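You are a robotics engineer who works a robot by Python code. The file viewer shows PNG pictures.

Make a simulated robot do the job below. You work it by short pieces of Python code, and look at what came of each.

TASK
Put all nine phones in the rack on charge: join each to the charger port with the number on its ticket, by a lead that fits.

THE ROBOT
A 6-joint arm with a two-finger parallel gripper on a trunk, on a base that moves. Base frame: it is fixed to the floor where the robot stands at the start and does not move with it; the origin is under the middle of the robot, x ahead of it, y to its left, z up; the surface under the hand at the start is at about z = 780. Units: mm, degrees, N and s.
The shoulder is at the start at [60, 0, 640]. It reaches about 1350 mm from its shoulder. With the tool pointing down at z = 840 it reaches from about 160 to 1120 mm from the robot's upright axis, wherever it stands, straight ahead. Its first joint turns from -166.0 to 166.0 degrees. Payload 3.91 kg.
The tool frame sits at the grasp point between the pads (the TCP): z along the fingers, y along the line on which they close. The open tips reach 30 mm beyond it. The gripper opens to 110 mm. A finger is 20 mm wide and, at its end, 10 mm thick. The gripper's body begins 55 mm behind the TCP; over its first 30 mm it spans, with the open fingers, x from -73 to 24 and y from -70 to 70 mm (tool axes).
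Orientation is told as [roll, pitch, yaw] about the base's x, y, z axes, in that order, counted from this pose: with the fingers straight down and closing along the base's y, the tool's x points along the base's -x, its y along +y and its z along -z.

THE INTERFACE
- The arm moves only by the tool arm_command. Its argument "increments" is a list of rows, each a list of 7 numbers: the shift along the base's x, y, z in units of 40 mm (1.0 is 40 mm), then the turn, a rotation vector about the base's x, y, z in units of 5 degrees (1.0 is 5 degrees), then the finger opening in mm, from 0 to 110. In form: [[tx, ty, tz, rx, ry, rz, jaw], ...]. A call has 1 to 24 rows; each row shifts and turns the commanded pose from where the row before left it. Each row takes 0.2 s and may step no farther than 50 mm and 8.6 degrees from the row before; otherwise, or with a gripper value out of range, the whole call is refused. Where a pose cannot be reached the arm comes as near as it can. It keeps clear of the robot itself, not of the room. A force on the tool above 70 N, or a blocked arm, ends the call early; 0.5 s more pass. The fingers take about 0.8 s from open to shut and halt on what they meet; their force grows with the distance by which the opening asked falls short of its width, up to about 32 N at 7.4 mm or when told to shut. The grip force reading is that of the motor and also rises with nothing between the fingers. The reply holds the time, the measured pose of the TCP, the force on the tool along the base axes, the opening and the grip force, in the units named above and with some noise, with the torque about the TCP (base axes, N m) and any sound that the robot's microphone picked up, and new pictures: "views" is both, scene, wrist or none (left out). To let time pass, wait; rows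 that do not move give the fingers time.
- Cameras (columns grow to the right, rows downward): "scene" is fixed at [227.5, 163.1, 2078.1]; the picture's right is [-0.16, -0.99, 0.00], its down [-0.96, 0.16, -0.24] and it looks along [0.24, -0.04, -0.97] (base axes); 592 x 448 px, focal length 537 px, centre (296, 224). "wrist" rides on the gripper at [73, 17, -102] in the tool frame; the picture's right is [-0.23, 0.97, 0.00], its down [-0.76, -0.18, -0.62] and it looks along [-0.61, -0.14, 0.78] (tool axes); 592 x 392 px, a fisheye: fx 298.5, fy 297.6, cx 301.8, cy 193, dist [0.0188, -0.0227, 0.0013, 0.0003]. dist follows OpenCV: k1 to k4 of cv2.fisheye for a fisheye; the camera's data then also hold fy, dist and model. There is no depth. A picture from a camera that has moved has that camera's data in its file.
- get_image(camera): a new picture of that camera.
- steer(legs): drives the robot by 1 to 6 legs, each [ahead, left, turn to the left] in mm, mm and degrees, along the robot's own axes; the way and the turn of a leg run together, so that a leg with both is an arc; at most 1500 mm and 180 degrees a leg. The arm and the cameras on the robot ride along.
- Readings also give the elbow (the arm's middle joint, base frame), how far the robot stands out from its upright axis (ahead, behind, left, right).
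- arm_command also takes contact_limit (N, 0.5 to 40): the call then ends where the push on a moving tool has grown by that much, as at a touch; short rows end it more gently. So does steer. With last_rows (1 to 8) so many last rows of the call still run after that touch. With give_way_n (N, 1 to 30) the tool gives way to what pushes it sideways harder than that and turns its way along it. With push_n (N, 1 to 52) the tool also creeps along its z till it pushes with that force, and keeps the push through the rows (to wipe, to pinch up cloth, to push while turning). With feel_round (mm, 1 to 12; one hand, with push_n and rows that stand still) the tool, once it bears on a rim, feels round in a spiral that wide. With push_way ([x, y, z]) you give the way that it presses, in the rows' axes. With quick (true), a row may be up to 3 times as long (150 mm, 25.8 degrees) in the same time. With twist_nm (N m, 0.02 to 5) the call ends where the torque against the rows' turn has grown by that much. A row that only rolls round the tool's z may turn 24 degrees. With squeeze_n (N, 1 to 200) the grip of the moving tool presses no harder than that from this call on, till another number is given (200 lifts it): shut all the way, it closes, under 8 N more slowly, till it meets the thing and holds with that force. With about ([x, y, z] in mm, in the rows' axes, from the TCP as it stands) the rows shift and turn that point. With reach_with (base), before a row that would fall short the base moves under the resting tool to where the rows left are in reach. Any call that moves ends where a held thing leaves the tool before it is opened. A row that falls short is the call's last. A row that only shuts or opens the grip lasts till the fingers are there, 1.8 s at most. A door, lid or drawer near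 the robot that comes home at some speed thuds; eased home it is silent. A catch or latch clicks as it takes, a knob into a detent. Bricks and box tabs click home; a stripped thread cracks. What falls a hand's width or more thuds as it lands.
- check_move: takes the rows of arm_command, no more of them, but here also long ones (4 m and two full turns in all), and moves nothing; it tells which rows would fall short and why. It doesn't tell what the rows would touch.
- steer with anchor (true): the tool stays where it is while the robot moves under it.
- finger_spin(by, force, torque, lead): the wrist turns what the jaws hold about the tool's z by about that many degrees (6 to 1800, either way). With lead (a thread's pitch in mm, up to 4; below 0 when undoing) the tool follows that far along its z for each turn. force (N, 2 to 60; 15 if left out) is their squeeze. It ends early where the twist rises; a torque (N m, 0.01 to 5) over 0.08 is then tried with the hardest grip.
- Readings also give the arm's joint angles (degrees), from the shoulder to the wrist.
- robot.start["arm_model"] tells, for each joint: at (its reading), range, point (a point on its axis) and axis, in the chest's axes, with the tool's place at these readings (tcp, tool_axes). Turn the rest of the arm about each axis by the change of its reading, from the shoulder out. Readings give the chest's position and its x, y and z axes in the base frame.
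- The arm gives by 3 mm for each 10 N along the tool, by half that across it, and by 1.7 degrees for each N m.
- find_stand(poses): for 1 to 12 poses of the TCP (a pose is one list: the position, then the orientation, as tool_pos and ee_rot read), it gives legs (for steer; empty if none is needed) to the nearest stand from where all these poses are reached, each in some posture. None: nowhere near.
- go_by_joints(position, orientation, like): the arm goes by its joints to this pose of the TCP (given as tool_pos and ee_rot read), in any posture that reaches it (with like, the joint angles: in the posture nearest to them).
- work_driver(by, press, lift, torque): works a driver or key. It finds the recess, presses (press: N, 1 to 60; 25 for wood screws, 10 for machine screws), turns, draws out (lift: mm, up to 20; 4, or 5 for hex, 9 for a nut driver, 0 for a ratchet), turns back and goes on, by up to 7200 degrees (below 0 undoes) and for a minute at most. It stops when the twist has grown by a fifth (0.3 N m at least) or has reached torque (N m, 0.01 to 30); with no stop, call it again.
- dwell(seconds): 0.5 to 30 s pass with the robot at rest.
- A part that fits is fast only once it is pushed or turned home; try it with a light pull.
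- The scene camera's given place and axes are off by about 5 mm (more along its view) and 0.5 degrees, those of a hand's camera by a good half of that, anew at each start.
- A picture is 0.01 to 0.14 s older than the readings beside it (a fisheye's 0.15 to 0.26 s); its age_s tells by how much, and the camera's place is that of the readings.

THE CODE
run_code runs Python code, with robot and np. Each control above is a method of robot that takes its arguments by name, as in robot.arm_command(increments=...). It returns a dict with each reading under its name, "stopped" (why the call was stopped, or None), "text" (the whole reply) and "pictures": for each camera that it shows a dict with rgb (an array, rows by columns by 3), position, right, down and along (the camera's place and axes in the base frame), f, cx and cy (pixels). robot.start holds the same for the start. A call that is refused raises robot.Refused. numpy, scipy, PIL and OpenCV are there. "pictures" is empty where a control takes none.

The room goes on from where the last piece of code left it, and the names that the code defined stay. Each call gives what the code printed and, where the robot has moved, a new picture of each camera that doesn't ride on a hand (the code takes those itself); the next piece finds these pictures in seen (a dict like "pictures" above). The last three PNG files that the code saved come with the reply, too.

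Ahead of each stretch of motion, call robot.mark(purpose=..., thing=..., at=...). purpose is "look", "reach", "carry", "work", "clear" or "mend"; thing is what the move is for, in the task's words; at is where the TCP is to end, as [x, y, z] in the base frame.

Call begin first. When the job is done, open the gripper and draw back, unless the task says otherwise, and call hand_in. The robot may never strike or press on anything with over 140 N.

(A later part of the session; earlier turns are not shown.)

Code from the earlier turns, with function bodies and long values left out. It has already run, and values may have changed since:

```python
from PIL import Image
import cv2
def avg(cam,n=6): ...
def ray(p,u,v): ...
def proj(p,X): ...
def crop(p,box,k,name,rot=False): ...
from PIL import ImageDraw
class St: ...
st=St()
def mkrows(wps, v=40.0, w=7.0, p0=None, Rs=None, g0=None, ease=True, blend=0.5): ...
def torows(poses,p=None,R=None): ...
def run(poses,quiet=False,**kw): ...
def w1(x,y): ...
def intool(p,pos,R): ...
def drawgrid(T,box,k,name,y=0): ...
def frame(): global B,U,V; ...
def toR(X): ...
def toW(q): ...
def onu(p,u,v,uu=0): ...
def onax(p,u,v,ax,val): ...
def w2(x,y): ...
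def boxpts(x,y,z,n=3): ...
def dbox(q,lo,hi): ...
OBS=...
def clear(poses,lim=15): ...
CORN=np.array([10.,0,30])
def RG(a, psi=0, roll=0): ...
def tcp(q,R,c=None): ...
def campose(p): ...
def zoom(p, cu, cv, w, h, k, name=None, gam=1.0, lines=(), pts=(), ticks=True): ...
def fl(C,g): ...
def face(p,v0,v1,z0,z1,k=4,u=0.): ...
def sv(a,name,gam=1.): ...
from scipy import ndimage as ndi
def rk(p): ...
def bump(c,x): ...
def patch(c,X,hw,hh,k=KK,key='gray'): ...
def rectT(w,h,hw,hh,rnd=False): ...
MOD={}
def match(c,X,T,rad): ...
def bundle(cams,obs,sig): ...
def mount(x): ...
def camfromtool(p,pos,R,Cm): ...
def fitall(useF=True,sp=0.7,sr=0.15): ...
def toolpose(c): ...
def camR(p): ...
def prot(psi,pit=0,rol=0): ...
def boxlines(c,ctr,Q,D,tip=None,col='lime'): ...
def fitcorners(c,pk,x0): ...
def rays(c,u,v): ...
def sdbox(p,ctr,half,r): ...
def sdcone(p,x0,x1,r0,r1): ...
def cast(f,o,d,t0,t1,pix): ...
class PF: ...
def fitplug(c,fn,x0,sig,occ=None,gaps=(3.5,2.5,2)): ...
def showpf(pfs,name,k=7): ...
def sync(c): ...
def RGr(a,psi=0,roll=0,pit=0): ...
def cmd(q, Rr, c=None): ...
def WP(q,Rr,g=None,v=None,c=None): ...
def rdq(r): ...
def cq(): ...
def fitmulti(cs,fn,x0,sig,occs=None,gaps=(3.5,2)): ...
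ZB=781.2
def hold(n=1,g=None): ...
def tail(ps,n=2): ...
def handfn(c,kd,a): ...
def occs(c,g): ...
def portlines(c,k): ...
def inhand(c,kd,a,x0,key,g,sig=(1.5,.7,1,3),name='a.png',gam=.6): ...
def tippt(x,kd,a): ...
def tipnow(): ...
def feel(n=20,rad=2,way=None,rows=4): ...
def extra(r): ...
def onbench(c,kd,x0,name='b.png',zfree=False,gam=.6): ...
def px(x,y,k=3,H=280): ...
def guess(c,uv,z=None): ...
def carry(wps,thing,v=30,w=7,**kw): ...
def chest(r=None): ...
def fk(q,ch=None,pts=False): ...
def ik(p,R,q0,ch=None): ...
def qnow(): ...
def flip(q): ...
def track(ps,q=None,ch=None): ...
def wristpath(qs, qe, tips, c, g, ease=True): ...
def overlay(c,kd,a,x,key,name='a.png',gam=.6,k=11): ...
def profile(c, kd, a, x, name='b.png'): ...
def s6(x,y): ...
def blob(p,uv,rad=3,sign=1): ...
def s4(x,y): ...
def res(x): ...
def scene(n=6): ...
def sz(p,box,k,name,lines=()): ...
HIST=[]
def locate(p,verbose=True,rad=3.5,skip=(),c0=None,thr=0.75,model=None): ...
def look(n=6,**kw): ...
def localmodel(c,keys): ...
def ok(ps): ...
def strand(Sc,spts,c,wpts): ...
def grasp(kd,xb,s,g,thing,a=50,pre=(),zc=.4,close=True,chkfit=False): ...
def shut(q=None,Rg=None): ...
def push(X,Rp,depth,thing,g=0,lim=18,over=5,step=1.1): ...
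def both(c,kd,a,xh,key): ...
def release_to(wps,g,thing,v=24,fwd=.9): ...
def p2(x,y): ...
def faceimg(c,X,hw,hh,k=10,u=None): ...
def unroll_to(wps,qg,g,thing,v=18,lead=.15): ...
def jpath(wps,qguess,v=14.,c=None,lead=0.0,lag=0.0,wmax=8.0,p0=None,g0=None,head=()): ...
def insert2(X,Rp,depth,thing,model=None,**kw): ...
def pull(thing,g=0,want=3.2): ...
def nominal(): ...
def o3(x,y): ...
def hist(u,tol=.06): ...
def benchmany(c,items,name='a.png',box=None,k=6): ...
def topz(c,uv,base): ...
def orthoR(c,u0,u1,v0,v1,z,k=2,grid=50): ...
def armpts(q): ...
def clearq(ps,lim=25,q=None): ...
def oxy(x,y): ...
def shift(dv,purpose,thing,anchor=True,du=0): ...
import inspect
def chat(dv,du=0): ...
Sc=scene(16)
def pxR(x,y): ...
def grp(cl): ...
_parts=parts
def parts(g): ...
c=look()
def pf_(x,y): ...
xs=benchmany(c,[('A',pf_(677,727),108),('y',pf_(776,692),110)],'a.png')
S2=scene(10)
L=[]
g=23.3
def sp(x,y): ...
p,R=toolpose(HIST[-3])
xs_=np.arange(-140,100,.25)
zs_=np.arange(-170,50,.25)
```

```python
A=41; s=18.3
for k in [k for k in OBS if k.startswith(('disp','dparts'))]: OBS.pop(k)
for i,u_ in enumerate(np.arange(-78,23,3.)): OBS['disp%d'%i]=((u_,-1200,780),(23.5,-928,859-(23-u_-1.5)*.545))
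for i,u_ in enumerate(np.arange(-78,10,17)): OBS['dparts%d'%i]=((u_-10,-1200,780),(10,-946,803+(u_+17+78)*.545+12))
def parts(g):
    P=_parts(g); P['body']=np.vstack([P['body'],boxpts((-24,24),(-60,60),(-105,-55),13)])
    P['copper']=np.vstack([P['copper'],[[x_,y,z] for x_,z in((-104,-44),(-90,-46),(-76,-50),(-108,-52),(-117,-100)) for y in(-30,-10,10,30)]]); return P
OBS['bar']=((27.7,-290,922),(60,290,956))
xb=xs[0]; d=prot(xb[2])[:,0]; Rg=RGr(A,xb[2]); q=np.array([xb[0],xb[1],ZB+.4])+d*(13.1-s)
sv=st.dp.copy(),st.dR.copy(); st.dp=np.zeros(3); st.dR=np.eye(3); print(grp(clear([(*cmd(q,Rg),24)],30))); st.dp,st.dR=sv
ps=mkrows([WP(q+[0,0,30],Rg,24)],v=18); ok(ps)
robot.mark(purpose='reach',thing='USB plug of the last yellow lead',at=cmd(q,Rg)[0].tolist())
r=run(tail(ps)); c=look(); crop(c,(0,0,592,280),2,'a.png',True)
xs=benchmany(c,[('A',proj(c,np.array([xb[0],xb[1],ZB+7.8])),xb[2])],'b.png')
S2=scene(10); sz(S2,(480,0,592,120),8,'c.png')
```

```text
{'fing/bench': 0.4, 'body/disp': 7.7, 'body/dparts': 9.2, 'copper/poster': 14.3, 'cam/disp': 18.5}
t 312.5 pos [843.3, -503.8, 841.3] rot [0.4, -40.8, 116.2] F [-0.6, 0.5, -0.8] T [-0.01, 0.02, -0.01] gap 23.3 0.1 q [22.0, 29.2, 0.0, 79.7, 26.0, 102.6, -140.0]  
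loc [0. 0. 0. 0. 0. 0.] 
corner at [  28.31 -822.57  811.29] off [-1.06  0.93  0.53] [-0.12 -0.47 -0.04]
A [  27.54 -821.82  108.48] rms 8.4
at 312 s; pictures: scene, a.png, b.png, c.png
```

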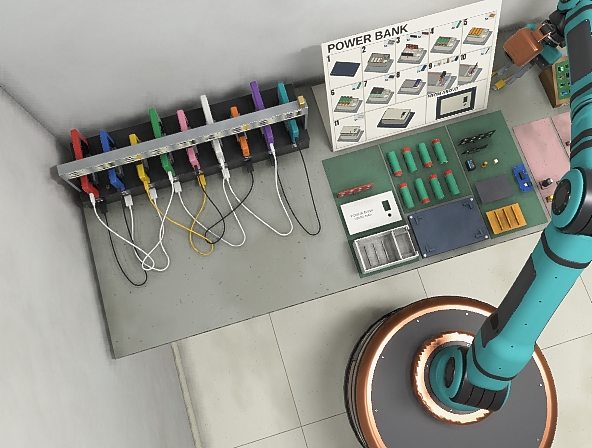

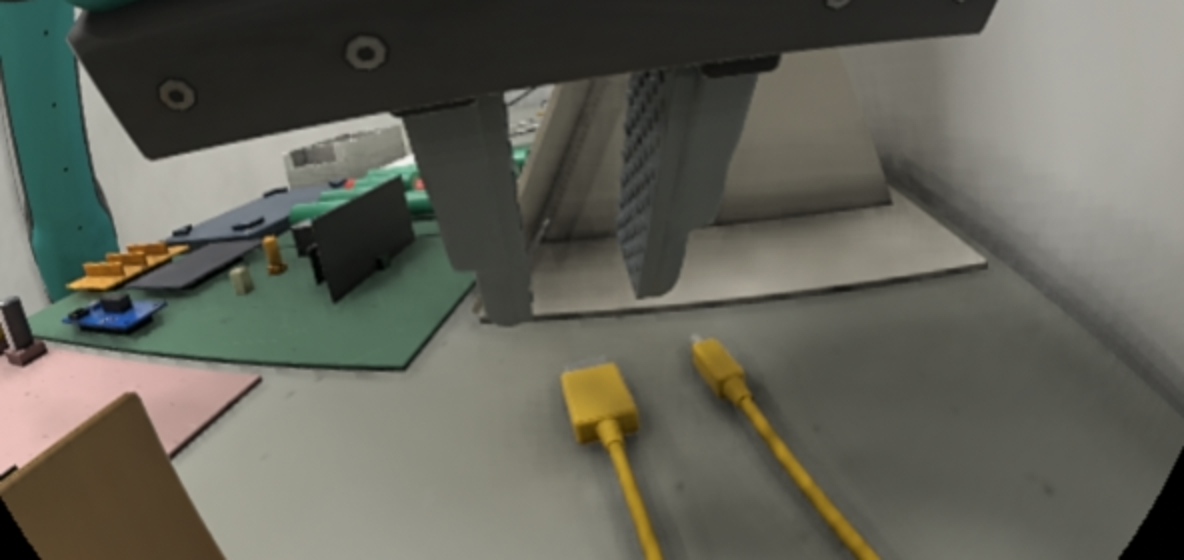

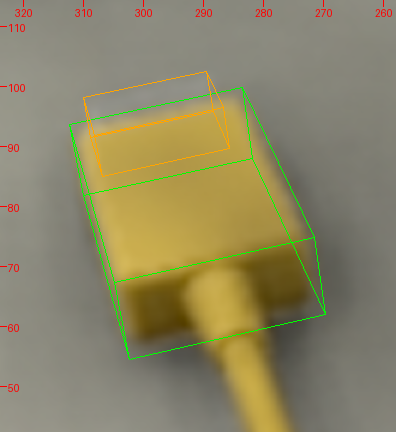

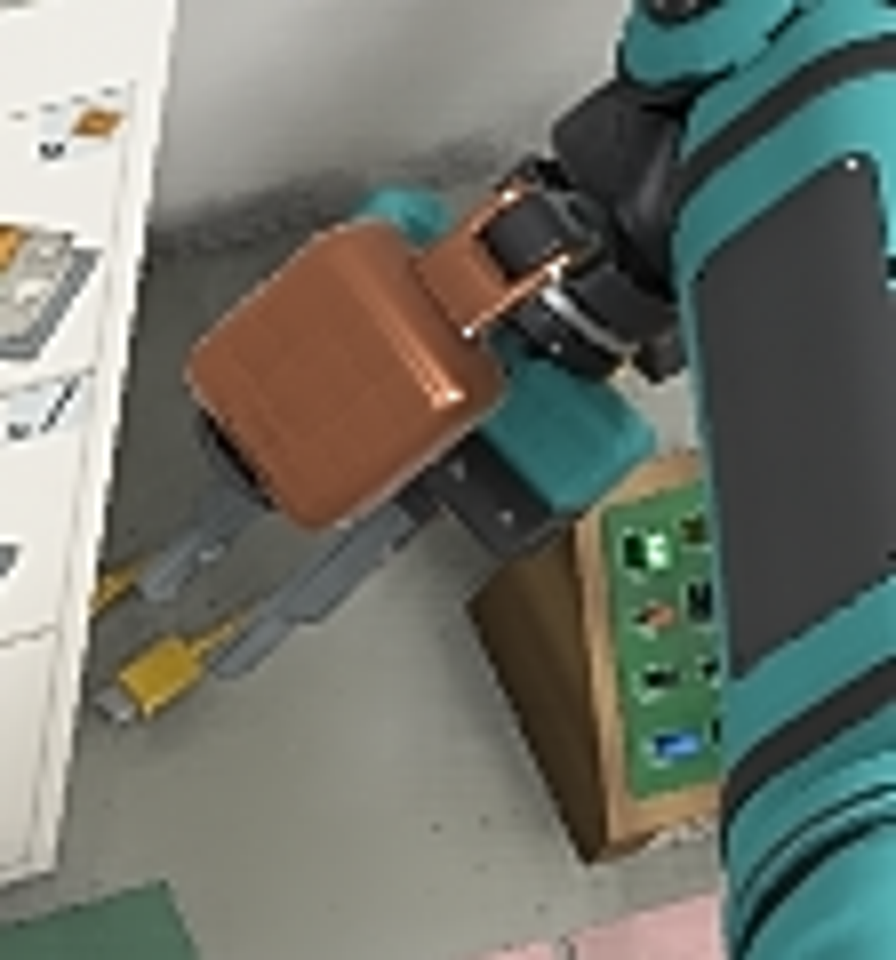

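```python
def tri(obs):
    M=np.zeros((3,3)); b=np.zeros(3)
    for cc,uv in obs:
        d=ray(cc,*uv); d=d/np.linalg.norm(d); P=np.eye(3)-np.outer(d,d); M+=P; b+=P@cc['position']
    X=np.linalg.solve(M,b); return X,[np.linalg.norm(proj(cc,X)-uv).round(1) for cc,uv in obs]
c1,c2=HIST[-2],HIST[-1]
print('disp',tri([(c2,p2(133,394)),(Sc,pxR(735,400))]))
for nm,a_,b_,s_ in[('mat',(490,689),(405,367),(325,802)),('pink',(347,696),(261,379),(420,942)),('foot',(1005,590),(987,265),None),('plate',(402,603),(334,298),None),('tipy',(756,670),(697,338),None)]:
    print(nm,tri([(c1,pf_(*a_)),(c2,p2(*b_))]),onax(c1,*pf_(*a_),2,ZB+1).round(1),onax(c2,*p2(*b_),2,ZB+1).round(1), None if s_ is None else onax(Sc,*pxR(*s_),2,ZB+1).round(1))
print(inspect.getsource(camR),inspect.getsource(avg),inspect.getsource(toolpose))
```

```text
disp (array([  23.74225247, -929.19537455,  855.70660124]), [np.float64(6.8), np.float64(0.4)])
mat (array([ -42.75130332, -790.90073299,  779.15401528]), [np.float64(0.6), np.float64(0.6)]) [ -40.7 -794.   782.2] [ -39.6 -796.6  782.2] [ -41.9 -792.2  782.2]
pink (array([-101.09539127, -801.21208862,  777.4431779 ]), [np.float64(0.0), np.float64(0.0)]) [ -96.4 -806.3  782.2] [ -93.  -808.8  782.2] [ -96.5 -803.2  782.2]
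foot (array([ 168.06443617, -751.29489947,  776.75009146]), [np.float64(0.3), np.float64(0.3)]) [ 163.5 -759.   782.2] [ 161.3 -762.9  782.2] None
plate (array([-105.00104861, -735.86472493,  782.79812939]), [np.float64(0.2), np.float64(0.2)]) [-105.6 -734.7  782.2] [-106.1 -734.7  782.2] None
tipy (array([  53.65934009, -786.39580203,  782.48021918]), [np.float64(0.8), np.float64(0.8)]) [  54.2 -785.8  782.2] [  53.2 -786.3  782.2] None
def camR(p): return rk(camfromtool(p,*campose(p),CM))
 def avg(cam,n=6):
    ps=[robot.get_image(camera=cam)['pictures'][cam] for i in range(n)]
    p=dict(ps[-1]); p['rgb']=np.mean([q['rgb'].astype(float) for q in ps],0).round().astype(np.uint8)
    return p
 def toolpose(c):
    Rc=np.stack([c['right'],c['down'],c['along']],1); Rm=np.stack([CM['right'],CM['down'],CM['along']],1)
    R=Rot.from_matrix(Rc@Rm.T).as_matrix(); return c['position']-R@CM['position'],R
at 312 s; pictures: none, as the robot has not moved
```

```python
xb=np.array([27.4,-820.6,108.6]); d=prot(xb[2])[:,0]; Rg=RGr(A,xb[2]); q=np.array([xb[0],xb[1],ZB+.4])+d*(13.1-s)
ps=mkrows([WP(q+[0,0,11],Rg,24,12),WP(q+[0,0,4.5],Rg,24,5)])
r=run(tail(ps)); c=look(); crop(c,(0,0,592,280),2,'a.png',True)
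x3=benchmany(c,[('A',proj(c,np.array([xb[0],xb[1],ZB+7.8])),xb[2])],'b.png')
S2=scene(10); sz(S2,(480,0,592,120),8,'c.png')
```

```text
t 313.7 pos [844.5, -506.7, 815.5] rot [-0.5, -40.9, 116.9] F [1.0, 0.0, -0.2] T [-0.01, -0.02, -0.01] gap 23.3 0.0 q [22.2, 30.0, 0.0, 81.1, 26.2, 100.4, -141.7]  
loc [0. 0. 0. 0. 0. 0.] 
corner at [  29.39 -826.34  786.6 ] off [-1.39  1.74  0.03] [-0.15 -0.16 -0.24]
A [  26.91 -823.01  108.55] rms 9.9
at 314 s; pictures: scene, a.png, b.png, c.png
```

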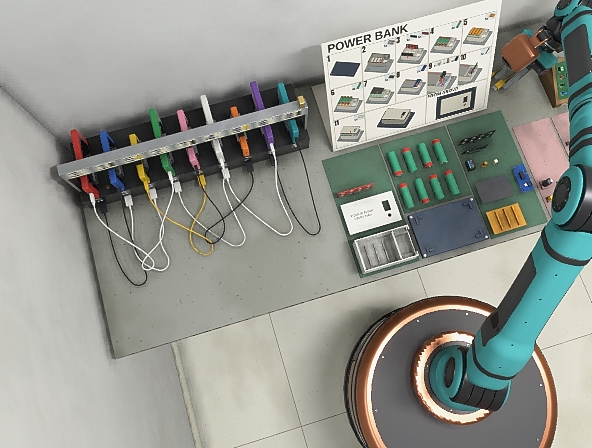

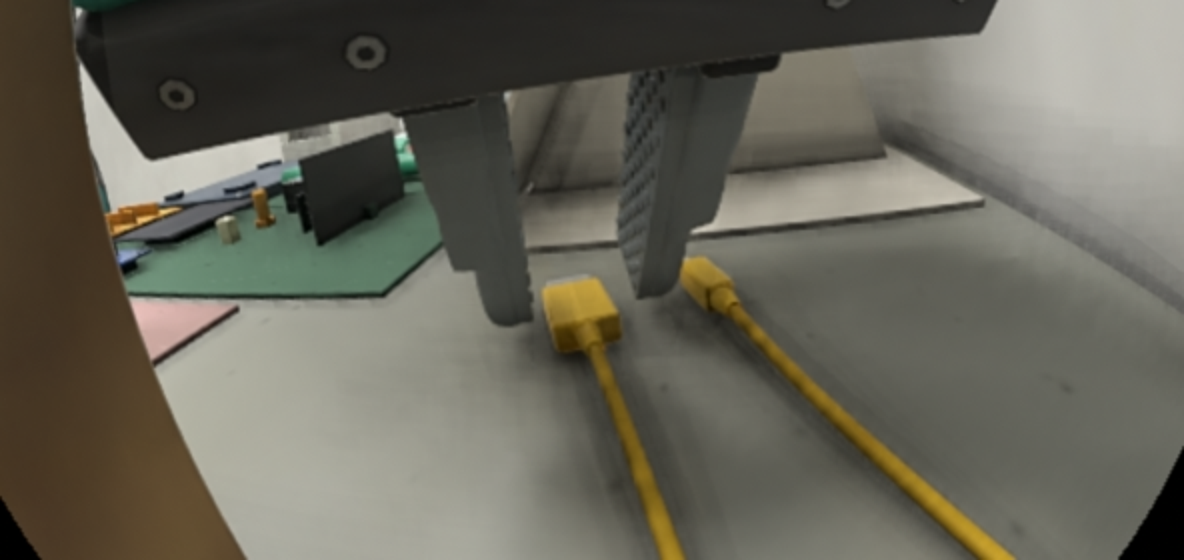

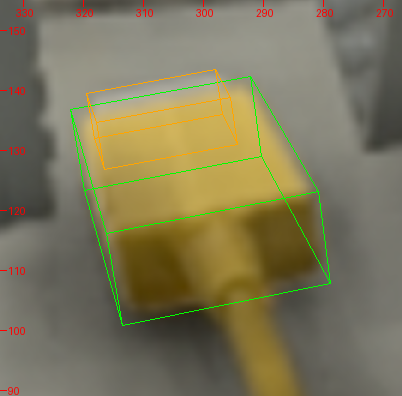

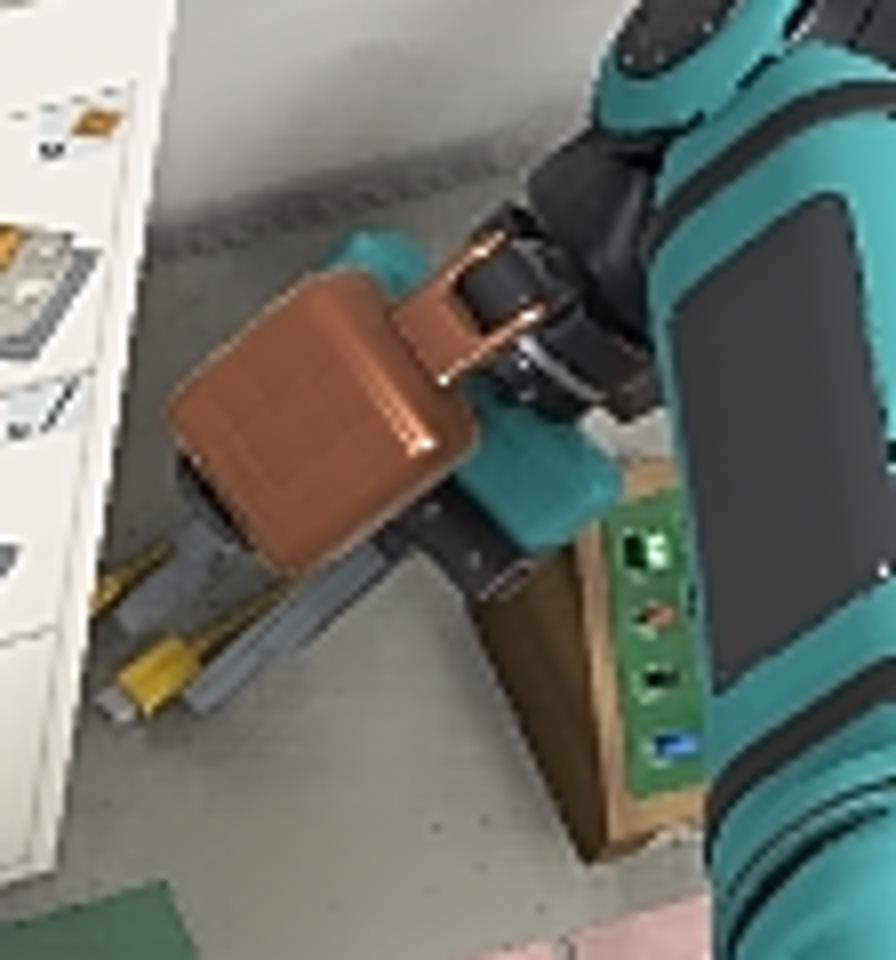

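```python
xb=np.array([25.1,-817.3,108.6]); q=np.array([xb[0],xb[1],779.1])+d*(13.1-s)
ps=[WP(q+[0,0,z_]-d*b_,Rg,24) for z_,b_ in((6,3),(4.2,.8),(2.8,0),(1.8,0),(1,0),(.4,0),(0,0),(0,0),(0,0))]
r=run(ps,contact_limit=3); extra(r); c=look()
xh=[s-13.1,0,3.4,0]; both(c,'A',A,xh,'A9'); crop(c,(0,0,592,280),2,'c.png',True)
```

```text
t 316.1 pos [842.0, -502.5, 809.2] rot [-0.4, -41.0, 116.3] F [0.0, -1.8, 2.9] T [0.0, 0.02, -0.04] gap 23.3 0.3 q [22.1, 29.8, 0.0, 82.2, 26.5, 99.5, -141.5] STOP stopped in row 9: the force on the tool changed by as much as was asked; the commanded pose now lies on the row's line, as far along as the tool got
  > mean force: [0.26, -0.52, 2.52]
loc [0. 0. 0. 0. 0. 0.] 
corner at [  26.95 -822.68  780.09] off [-0.35  0.8  -0.09] [-0.13 -0.07 -0.04]
in hand [5.2 0.  3.4 0. ] tip-port [  18.8  -550.7   -16.72] axis [-0.315  0.949  0.003] wide [-0.949 -0.315 -0.005]
at 316 s; pictures: scene, a.png, c.png
```

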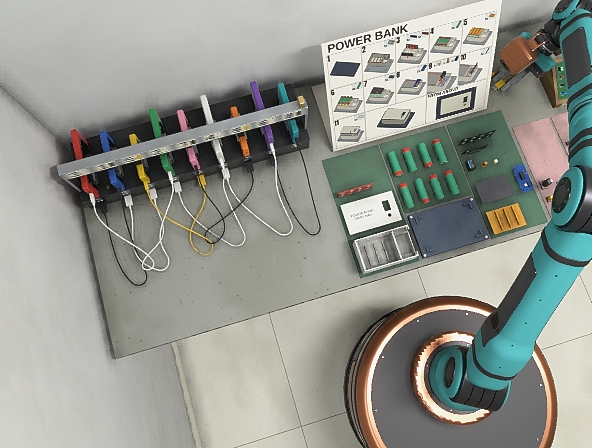

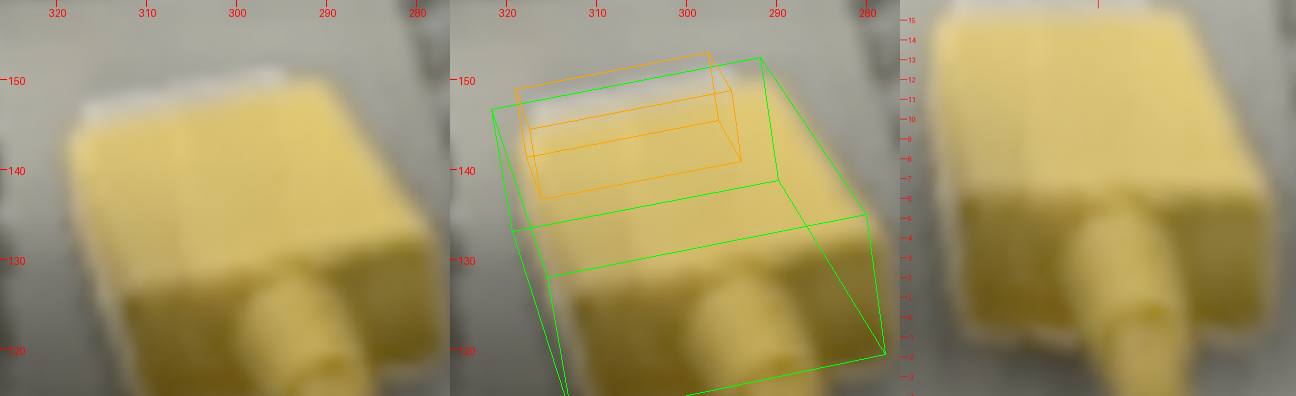

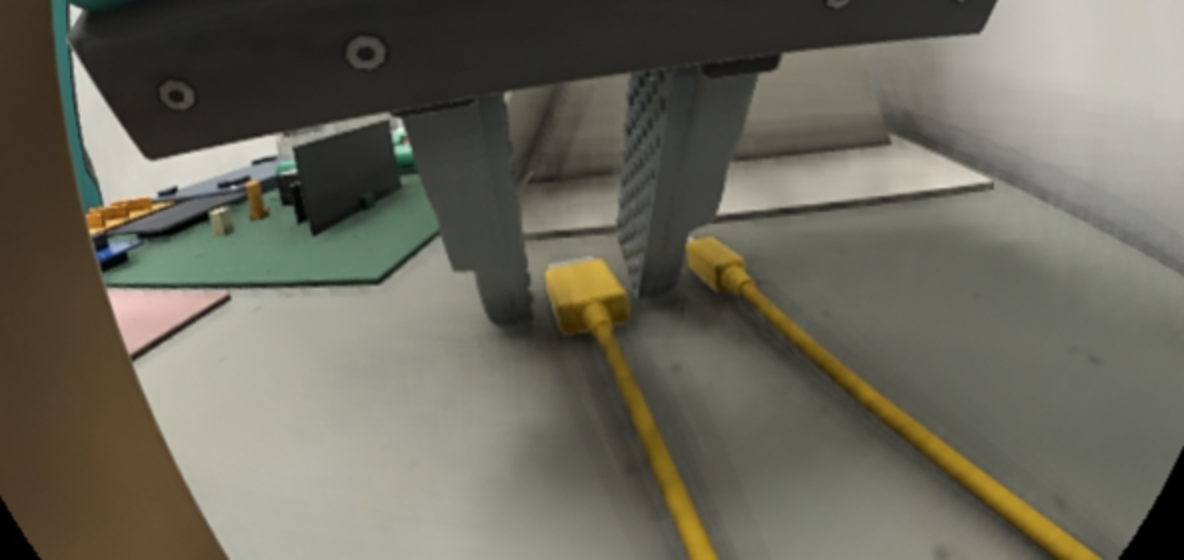

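```python
p1=st.p+np.array([0,0,1.1])-(B@d)*3.7
r=run([(st.p+[0,0,1.1]-(B@d)*1.5,st.R,24),(p1,st.R,24),(p1,st.R,24),(p1,st.R,0),(p1,st.R,0)]); extra(r); c=look()
both(c,'A',A,xh,'A9'); crop(c,(0,0,592,280),2,'c.png',True)
```

```text
t 317.3 pos [842.6, -506.3, 808.7] rot [-0.4, -41.1, 116.2] F [0.2, -0.1, 0.5] T [0.0, -0.01, 0.01] gap 14.5 32.0 q [22.3, 30.0, 0.0, 81.7, 26.5, 99.8, -141.6]  
  > mean force: [-0.1, -0.09, 0.22]
loc [0. 0. 0. 0. 0. 0.] 
corner at [  27.84 -825.81  782.1 ] off [-0.06  0.43 -1.01] [-0.17 -0.12 -0.19]
in hand [5.2 0.  3.4 0. ] tip-port [  19.63 -553.86  -14.68] axis [-0.318  0.948  0.004] wide [-0.948 -0.318 -0.004]
at 317 s; pictures: scene, a.png, c.png
```

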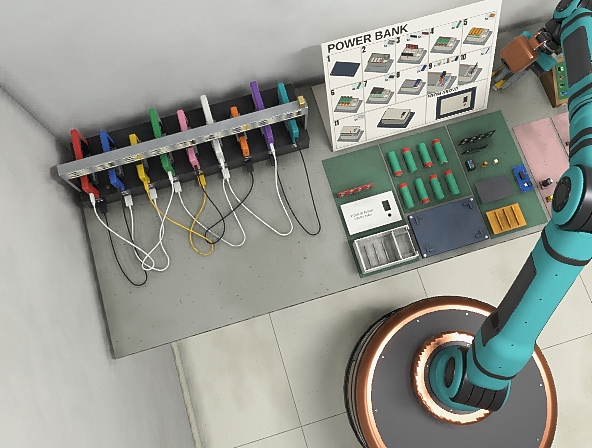

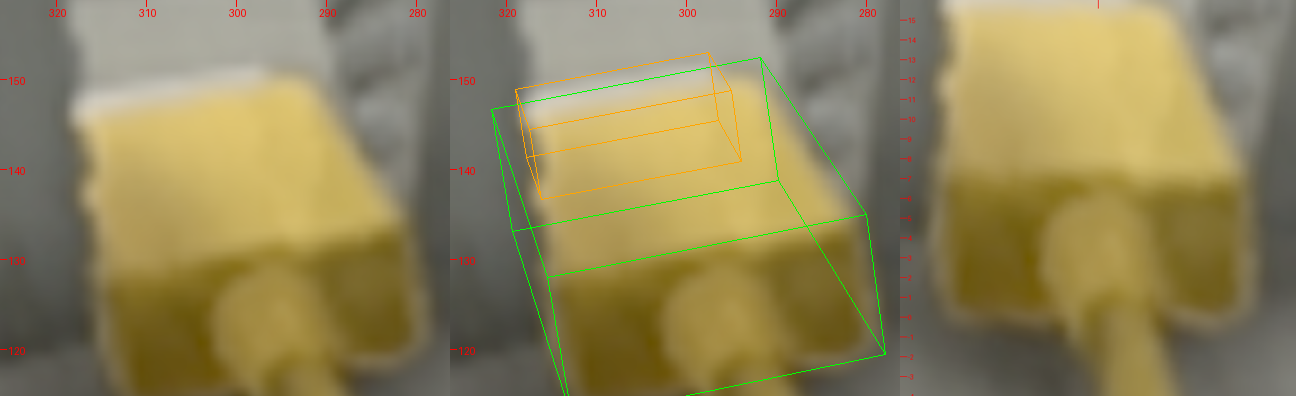

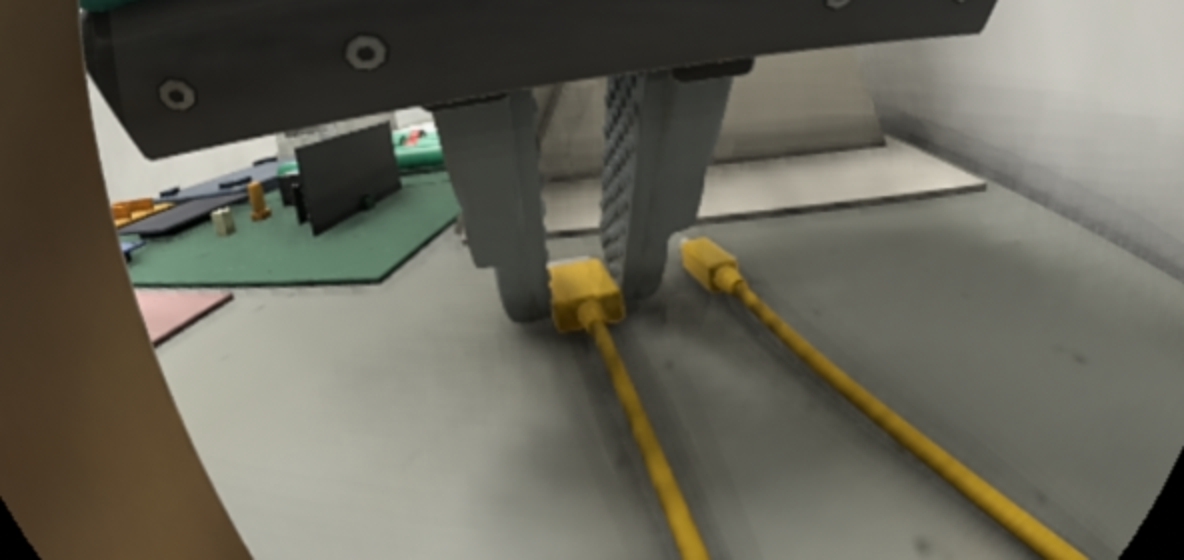

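```python
from scipy.interpolate import PchipInterpolator
def smooth(W,N=23,r0=4,r1=5,g=0,wrot=1.2):
    # W: rows of (u,v,z,heading,tilt); even pace with ramps
    W=np.array(W,float); dl=np.sqrt((np.diff(W[:,:3],axis=0)**2).sum(1)+(wrot*np.diff(W[:,3]))**2); S=np.r_[0,np.cumsum(dl)]; f=PchipInterpolator(S,W)
    t=np.arange(N)+.5; vel=np.minimum(np.minimum(t/r0,(N-t)/r1),1); ss=np.cumsum(vel)/vel.sum()*S[-1]
    return [(*cmd(x[:3],RGr(x[4],x[3])),g) for x in f(ss)]
def rep(ps,lim=30):
    rows=np.array(torows(ps)); print(len(ps),'max step',(np.linalg.norm(rows[:,:3],axis=1).max()*40).round(1),(np.linalg.norm(rows[:,3:6],axis=1).max()*5).round(1),grp(clear(ps,lim)),grp(clearq(ps,lim)))
    Q=track(ps); print(Q[::3].round(),Q[-1].round(),'dq',abs(np.diff(Q,axis=0)).max(0).round(1)); print(robot.check_move(increments=torows(ps[:24]))['text'])
q0=st.tp+st.tR@CORN
WL=[[*q0,108.6,A],[q0[0]+1,q0[1],850,107.5,A],[32,-836,940,88,A+1],[30,-842,1050,58,A+4],[10,-842,1170,30,A+7],[-35,-835,1280,12,A+9],[-95,-815,1345,4,A+9]]
ps=smooth(WL); rep(ps)
```

```text
23 max step 33.7 9.0 {'fing/bench': 4.1, 'body/disp': 10.2, 'body/dparts': 11.0, 'copper/poster': 14.9, 'cam/disp': 16.2, 'cam/dparts': 29.3} {'neck/disp': 25.8, 'neck/dparts': 26.0}
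[[  22.   30.   81.   26.  100. -141.]
 [  22.   29.   77.   27.  105. -138.]
 [  25.   24.   74.   36.  102. -118.]
 [  28.   17.   75.   44.   92.  -96.]
 [  28.   10.   75.   45.   81.  -75.]
 [  28.    5.   73.   40.   73.  -57.]
 [  28.    1.   69.   33.   73.  -43.]
 [  28.   -2.   68.   31.   74.  -37.]] [ 28.  -2.  68.  30.  74. -37.] dq [1.2 2.4 1.9 3.7 4.  7.5]
every row is in reach
at 317 s; pictures: scene
```

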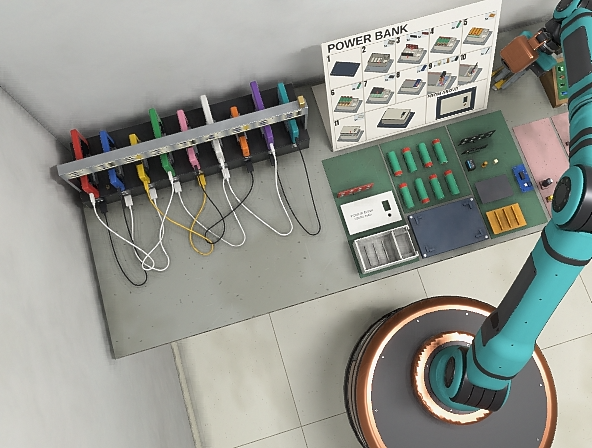

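```python
WL=[[*q0,108.6,A],[q0[0]+1,q0[1],850,107.5,A],[38,-832,940,93,A+1],[50,-835,1050,67,A+4],[45,-832,1170,41,A+7],[0,-830,1280,21,A+9],[-75,-815,1345,10,A+9]]
ps=smooth(WL,N=24); rep(ps)
rows=np.array(torows(ps)); assert np.linalg.norm(rows[:,3:6],axis=1).max()*5<8.5
robot.mark(purpose='carry',thing='last yellow lead by its USB plug, to port 9',at=cmd(MOD['A9'][0]+[-18,0,-3],RGr(A,0))[0].tolist())
r=run(ps); extra(r)
S2=scene(4); sz(S2,(400,0,592,200),5,'b.png'); w=avg('wrist',2); crop(w,(0,0,592,392),2,'a.png',True)
```

```text
24 max step 32.9 7.7 {'fing/bench': 3.9, 'body/disp': 10.1, 'body/dparts': 10.9, 'copper/poster': 14.9, 'cam/disp': 16.1, 'cam/dparts': 29.2} {'neck/disp': 25.6, 'neck/dparts': 25.8}
[[  22.   30.   81.   26.  100. -141.]
 [  22.   29.   77.   27.  105. -138.]
 [  24.   26.   72.   35.  106. -122.]
 [  26.   22.   69.   43.   99. -102.]
 [  27.   16.   68.   47.   90.  -83.]
 [  27.   11.   66.   44.   81.  -65.]
 [  27.    6.   64.   39.   78.  -51.]
 [  28.    2.   64.   35.   77.  -43.]] [ 28.   1.  65.  34.  77. -42.] dq [0.8 1.9 2.1 3.  3.3 7. ]
every row is in reach
t 323.3 pos [717.9, -503.3, 1371.8] rot [0.3, -50.0, 17.7] F [-0.5, 0.3, -0.1] T [0.01, 0.02, 0.0] gap 14.5 32.1 q [28.5, 0.7, 0.0, 64.4, 34.6, 78.0, -42.1]
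at 324 s; pictures: scene, b.png, a.png
```

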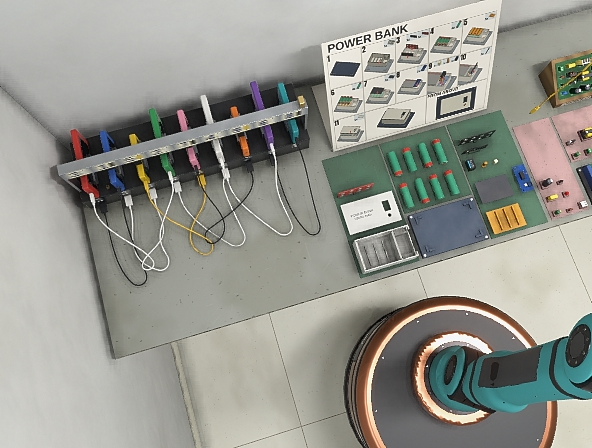

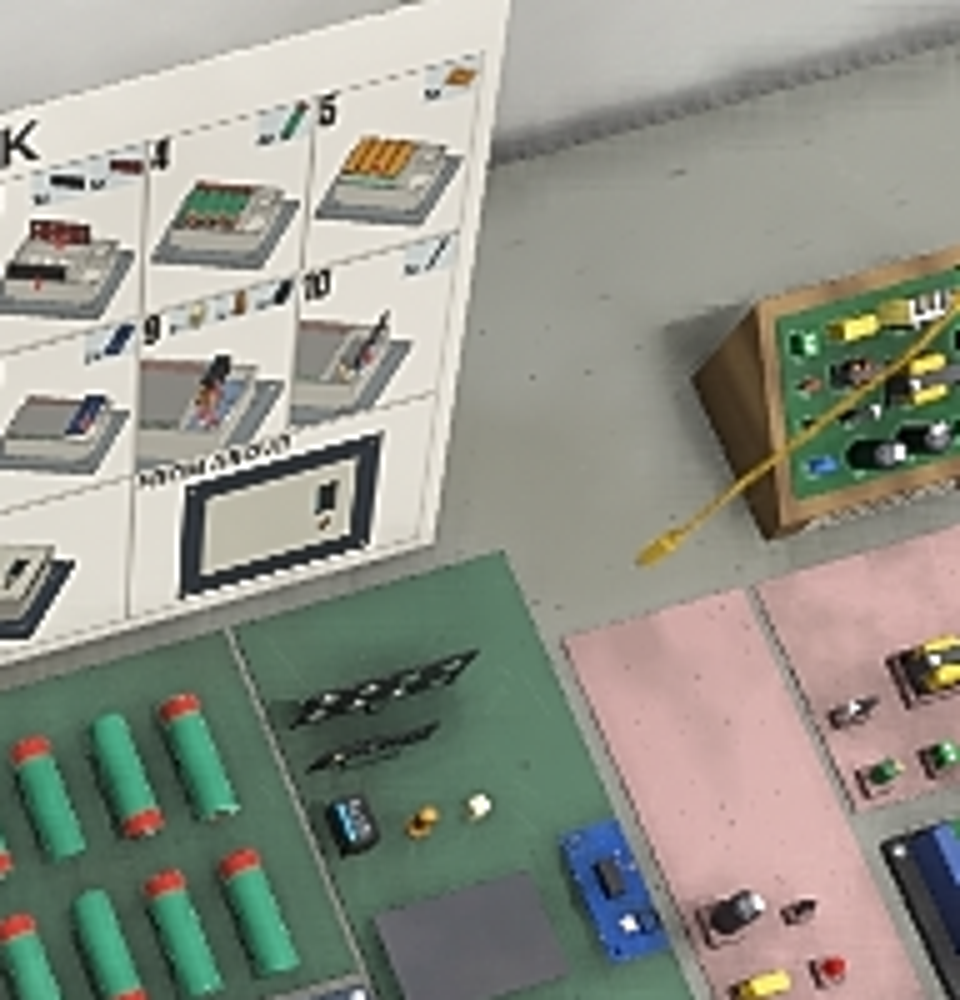

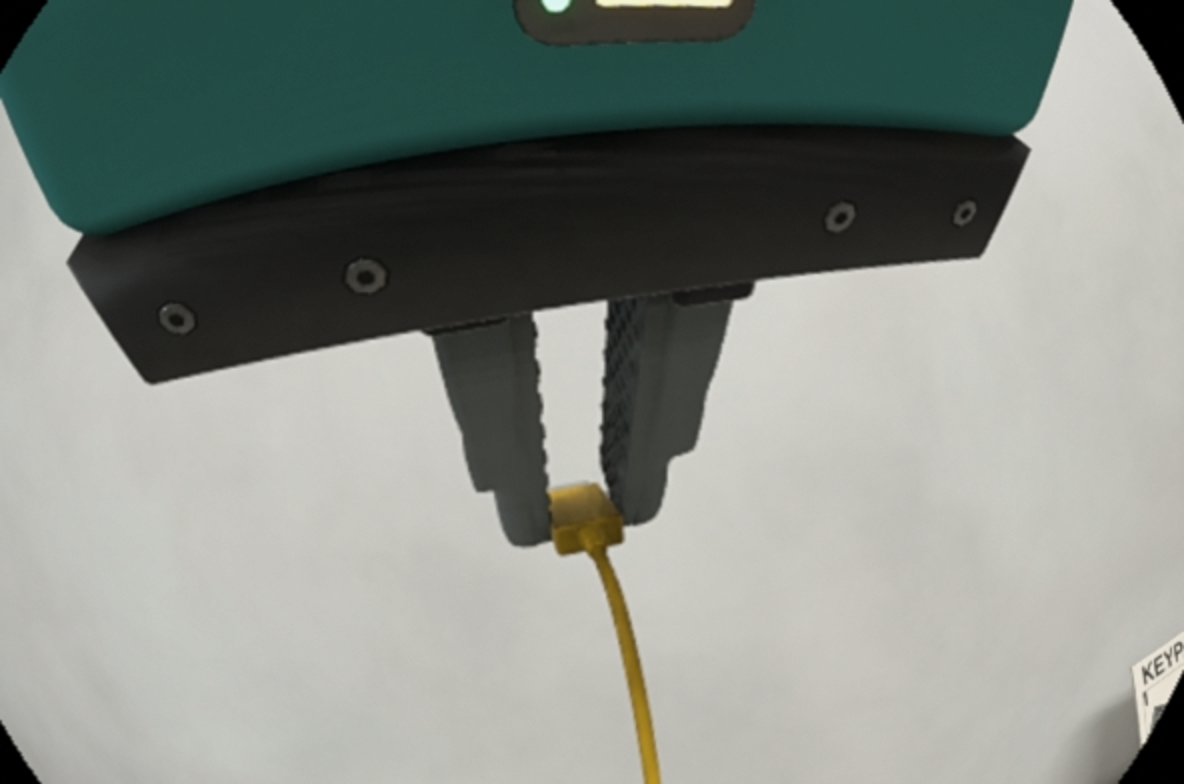

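```python
S2=scene(4); sz(S2,(480,50,592,150),8,'b.png')
uv=(400+640/5,565/5)
for v_ in(-800,-815,-827,-840): print(onax(S2,*uv,1,v_).round())
print(S2['position'])
orthoR(S2,-380,60,-400,150,784,k=2,grid=50).save('a.png')
for hd_,a_ in((90,50),(75,50),(60,50),(90,45)):
    print(hd_,a_,ik(*cmd([-295,-70,781.6],RGr(a_,hd_)),[35,-15,140,90,35,-90]).round(),ik(*cmd([-280,-80,880],RGr(a_,45)),[35,-15,140,0,15,0]).round(),ik(*cmd([-17,-124,861],RGr(a_,0)),[-35,-15,140,-50,25,50]).round())
print(ik(*cmd([-18,-247,797],RGr(A,0)),[-35,-15,140,-50,25,50]).round())
```

```text
[-103. -800.  880.]
[ -95. -815.  855.]
[ -88. -827.  835.]
[ -81. -840.  813.]
[-489.98990178  -95.03523043 2065.14524825]
90 50 [ -45.   -3.  130.   69.   40. -104.] [ -58.  -13.  128.  163.  -16. -161.] [-48.   8. 109. -58.  36.  81.]
75 50 [-49.  -6. 133.  73.  26. -95.] [ -58.  -13.  128.  163.  -16. -161.] [-48.   8. 109. -58.  36.  81.]
60 50 [-54.  -8. 135.  70.  10. -79.] [ -58.  -13.  128.  163.  -16. -161.] [-48.   8. 109. -58.  36.  81.]
90 45 [-46.  -3. 129.  60.  39. -94.] [ -58.  -12.  125.  169.  -22. -166.] [-47.   8. 107. -48.  38.  71.]
[-37.   5. 117. -44.  28.  63.]
at 327 s; pictures: b.png, a.png
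```

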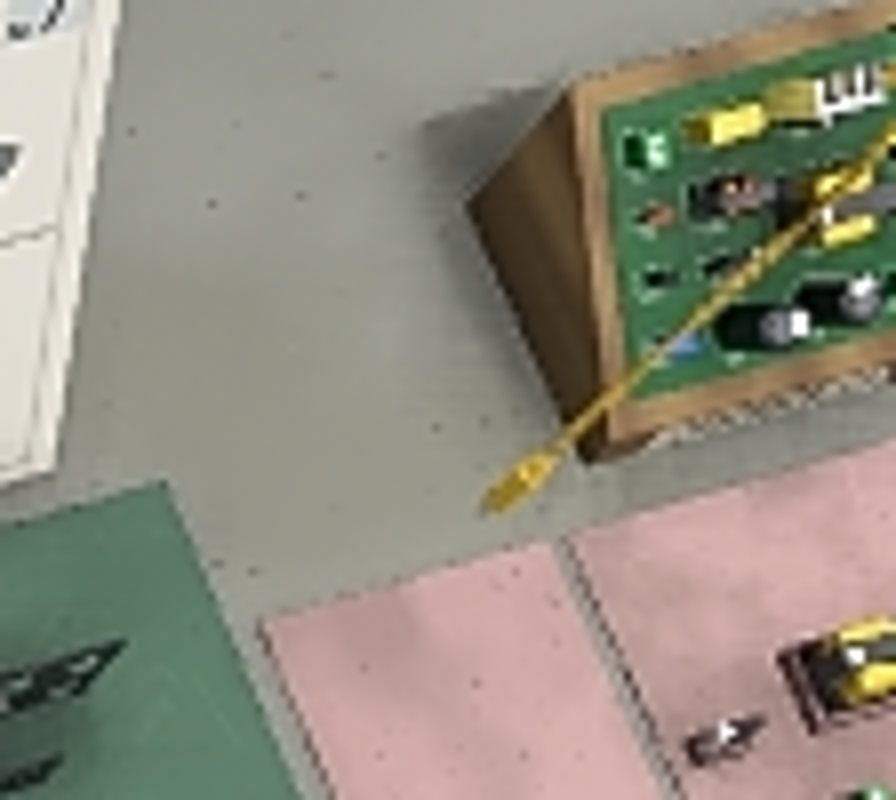

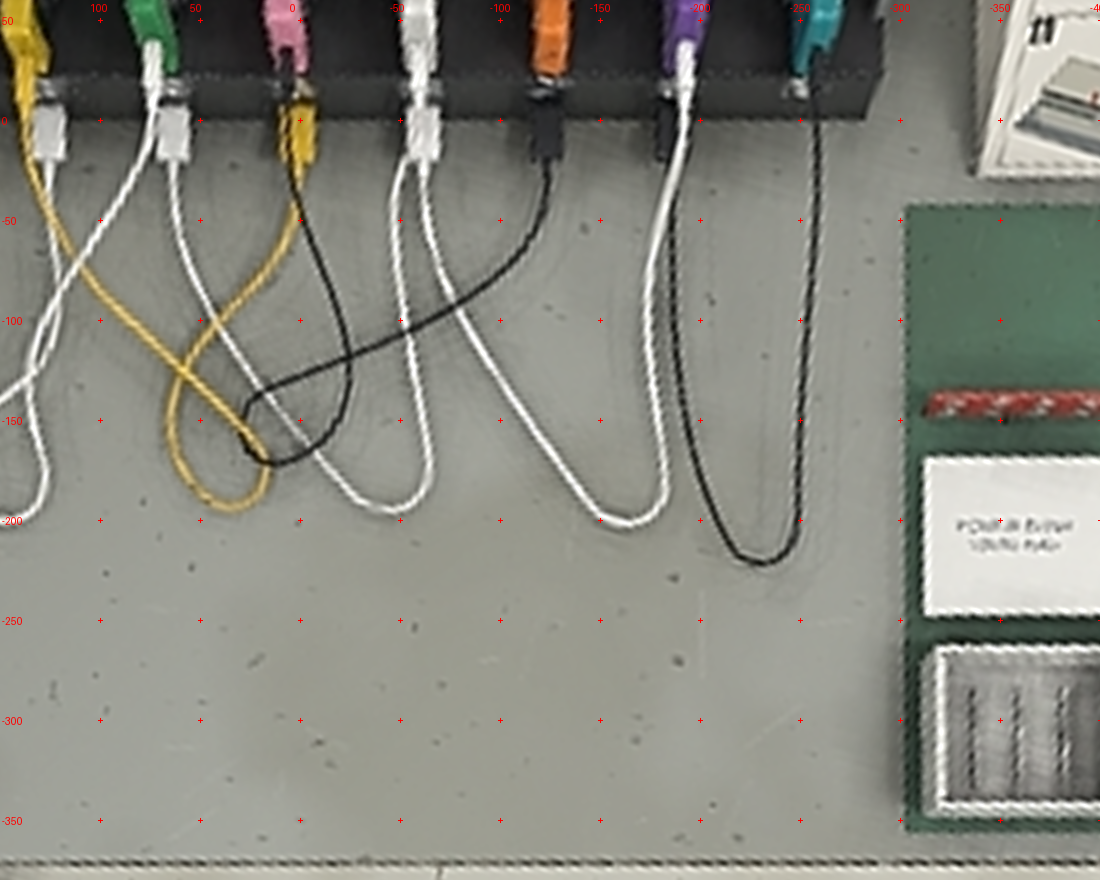

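```python
import time
pts=[]
for i in range(12):
    p=robot.get_image(camera='scene')['pictures']['scene']; im=p['rgb'].astype(float)[95:130,505:565]
    m=(im[...,0]-im[...,2]>70)&(im[...,1]-im[...,2]>45)&(im[...,0]>120)
    lab,n=ndi.label(m,np.ones((3,3))); k=np.argmax(np.bincount(lab.ravel())[1:])+1; yy,xx=np.nonzero(lab==k); j=np.argmin(xx-yy*.8); pts.append((xx[j]+505-.7,yy[j]+95+.6)); time.sleep(.08)
pts=np.array(pts); print(pts.T); m=(pts.max(0)+pts.min(0))/2; print(m)
for v_ in(-810,-820,-825,-830): print(onax(S2,*m,1,v_).round())
```

```text
[[540.3 540.3 540.3 540.3 540.3 540.3 540.3 540.3 540.3 540.3 540.3 540.3]
 [112.6 112.6 112.6 112.6 112.6 112.6 112.6 112.6 112.6 112.6 112.6 112.6]]
[540.3 112.6]
[-120. -810.  911.]
[-115. -820.  895.]
[-112. -825.  887.]
[-110. -830.  878.]
at 327 s; pictures: none, as the robot has not moved
```

```python
st.dp=B@np.array([-.4,-.4,-.6]); st.dR=np.eye(3)
WT=[[-75,-815,1345,10,A+9],[-150,-600,1352,8,A+8],[-220,-300,1345,4,A+5],[-258,-30,1285,0,A+3]]
ps=smooth(WT,N=24,r0=5.5,r1=5.5); rep(ps)
rows=np.array(torows(ps)); assert np.linalg.norm(rows[:,:3],axis=1).max()*40<49.5
r=run(ps); extra(r)
```

```text
24 max step 44.4 0.8 {} {}
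[[ 28.   1.  65.  34.  77. -42.]
 [ 24.  -4.  69.  31.  75. -38.]
 [ 12. -12.  76.  22.  72. -26.]
 [ -8. -17.  79.   5.  70.  -6.]
 [-31. -17.  79. -14.  73.  17.]
 [-51. -12.  76. -28.  79.  36.]
 [-64.  -5.  72. -35.  84.  49.]
 [-69.   1.  69. -38.  86.  55.]] [-70.   2.  68. -38.  87.  57.] dq [8.  2.8 2.4 6.6 2.3 8. ]
every row is in reach
t 332.4 pos [433.6, 255.1, 1312.8] rot [-0.3, -43.8, 7.7] F [0.2, 0.1, -0.5] T [0.0, 0.04, 0.04] gap 14.5 32.0 q [-70.2, 2.0, 0.0, 67.8, -38.1, 87.1, 56.6]
at 332 s; pictures: scene
```

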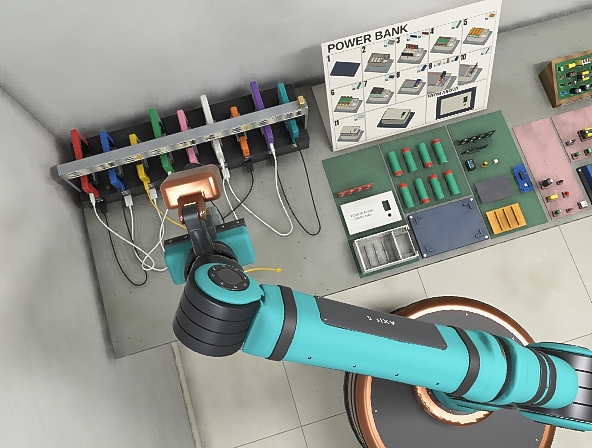

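```python
WD=[[-258,-30,1285,0,A+3],[-258,-36,1238,0,A+3],[-261,-105,1170,0,A+2],[-260,-185,1095,0,A+2],[-232,-243,1035,0,A+1],[-172,-265,965,0,A],[-112,-276,897,0,A],[-62,-283,835,0,A]]
ps=smooth(WD,N=24,r0=4,r1=4); rep(ps)
r=run(ps); extra(r)
r=run([ps[-1]]*2,quiet=True)
c=look(); crop(c,(0,0,592,280),2,'a.png',True)
S2=scene(4); orthoR(S2,-380,60,-400,150,784,k=2,grid=50).save('b.png')
```

```text
24 max step 33.1 0.4 {} {}
[[-70.   2.  69. -38.  86.  57.]
 [-69.  -1.  78. -38.  81.  60.]
 [-65.  -9.  92. -37.  74.  61.]
 [-61. -15. 104. -36.  66.  60.]
 [-52. -18. 112. -34.  58.  56.]
 [-45. -15. 117. -32.  48.  52.]
 [-39.  -9. 119. -33.  38.  52.]
 [-36.  -3. 120. -37.  31.  54.]] [-35.  -2. 120. -37.  30.  55.] dq [3.1 2.7 4.7 1.1 3.3 1.9]
every row is in reach
t 341.5 pos [663.8, 28.4, 863.8] rot [-0.2, -41.0, 8.0] F [0.3, 0.4, -0.4] T [0.04, 0.01, 0.0] gap 14.5 32.3 q [-35.7, -2.4, 0.0, 120.1, -37.8, 30.1, 55.4]  
loc [ 0.47  0.71  0.63  0.06 -0.24  0.2 ] F7:0.1 A9:0.1 D6:0.1 D8:0.1 D9:0.2
corner at [ -62.09 -282.54  835.46] off [-0.31 -0.86 -1.06] [-0.    0.43 -0.37]
at 342 s; pictures: scene, a.png, b.png
```

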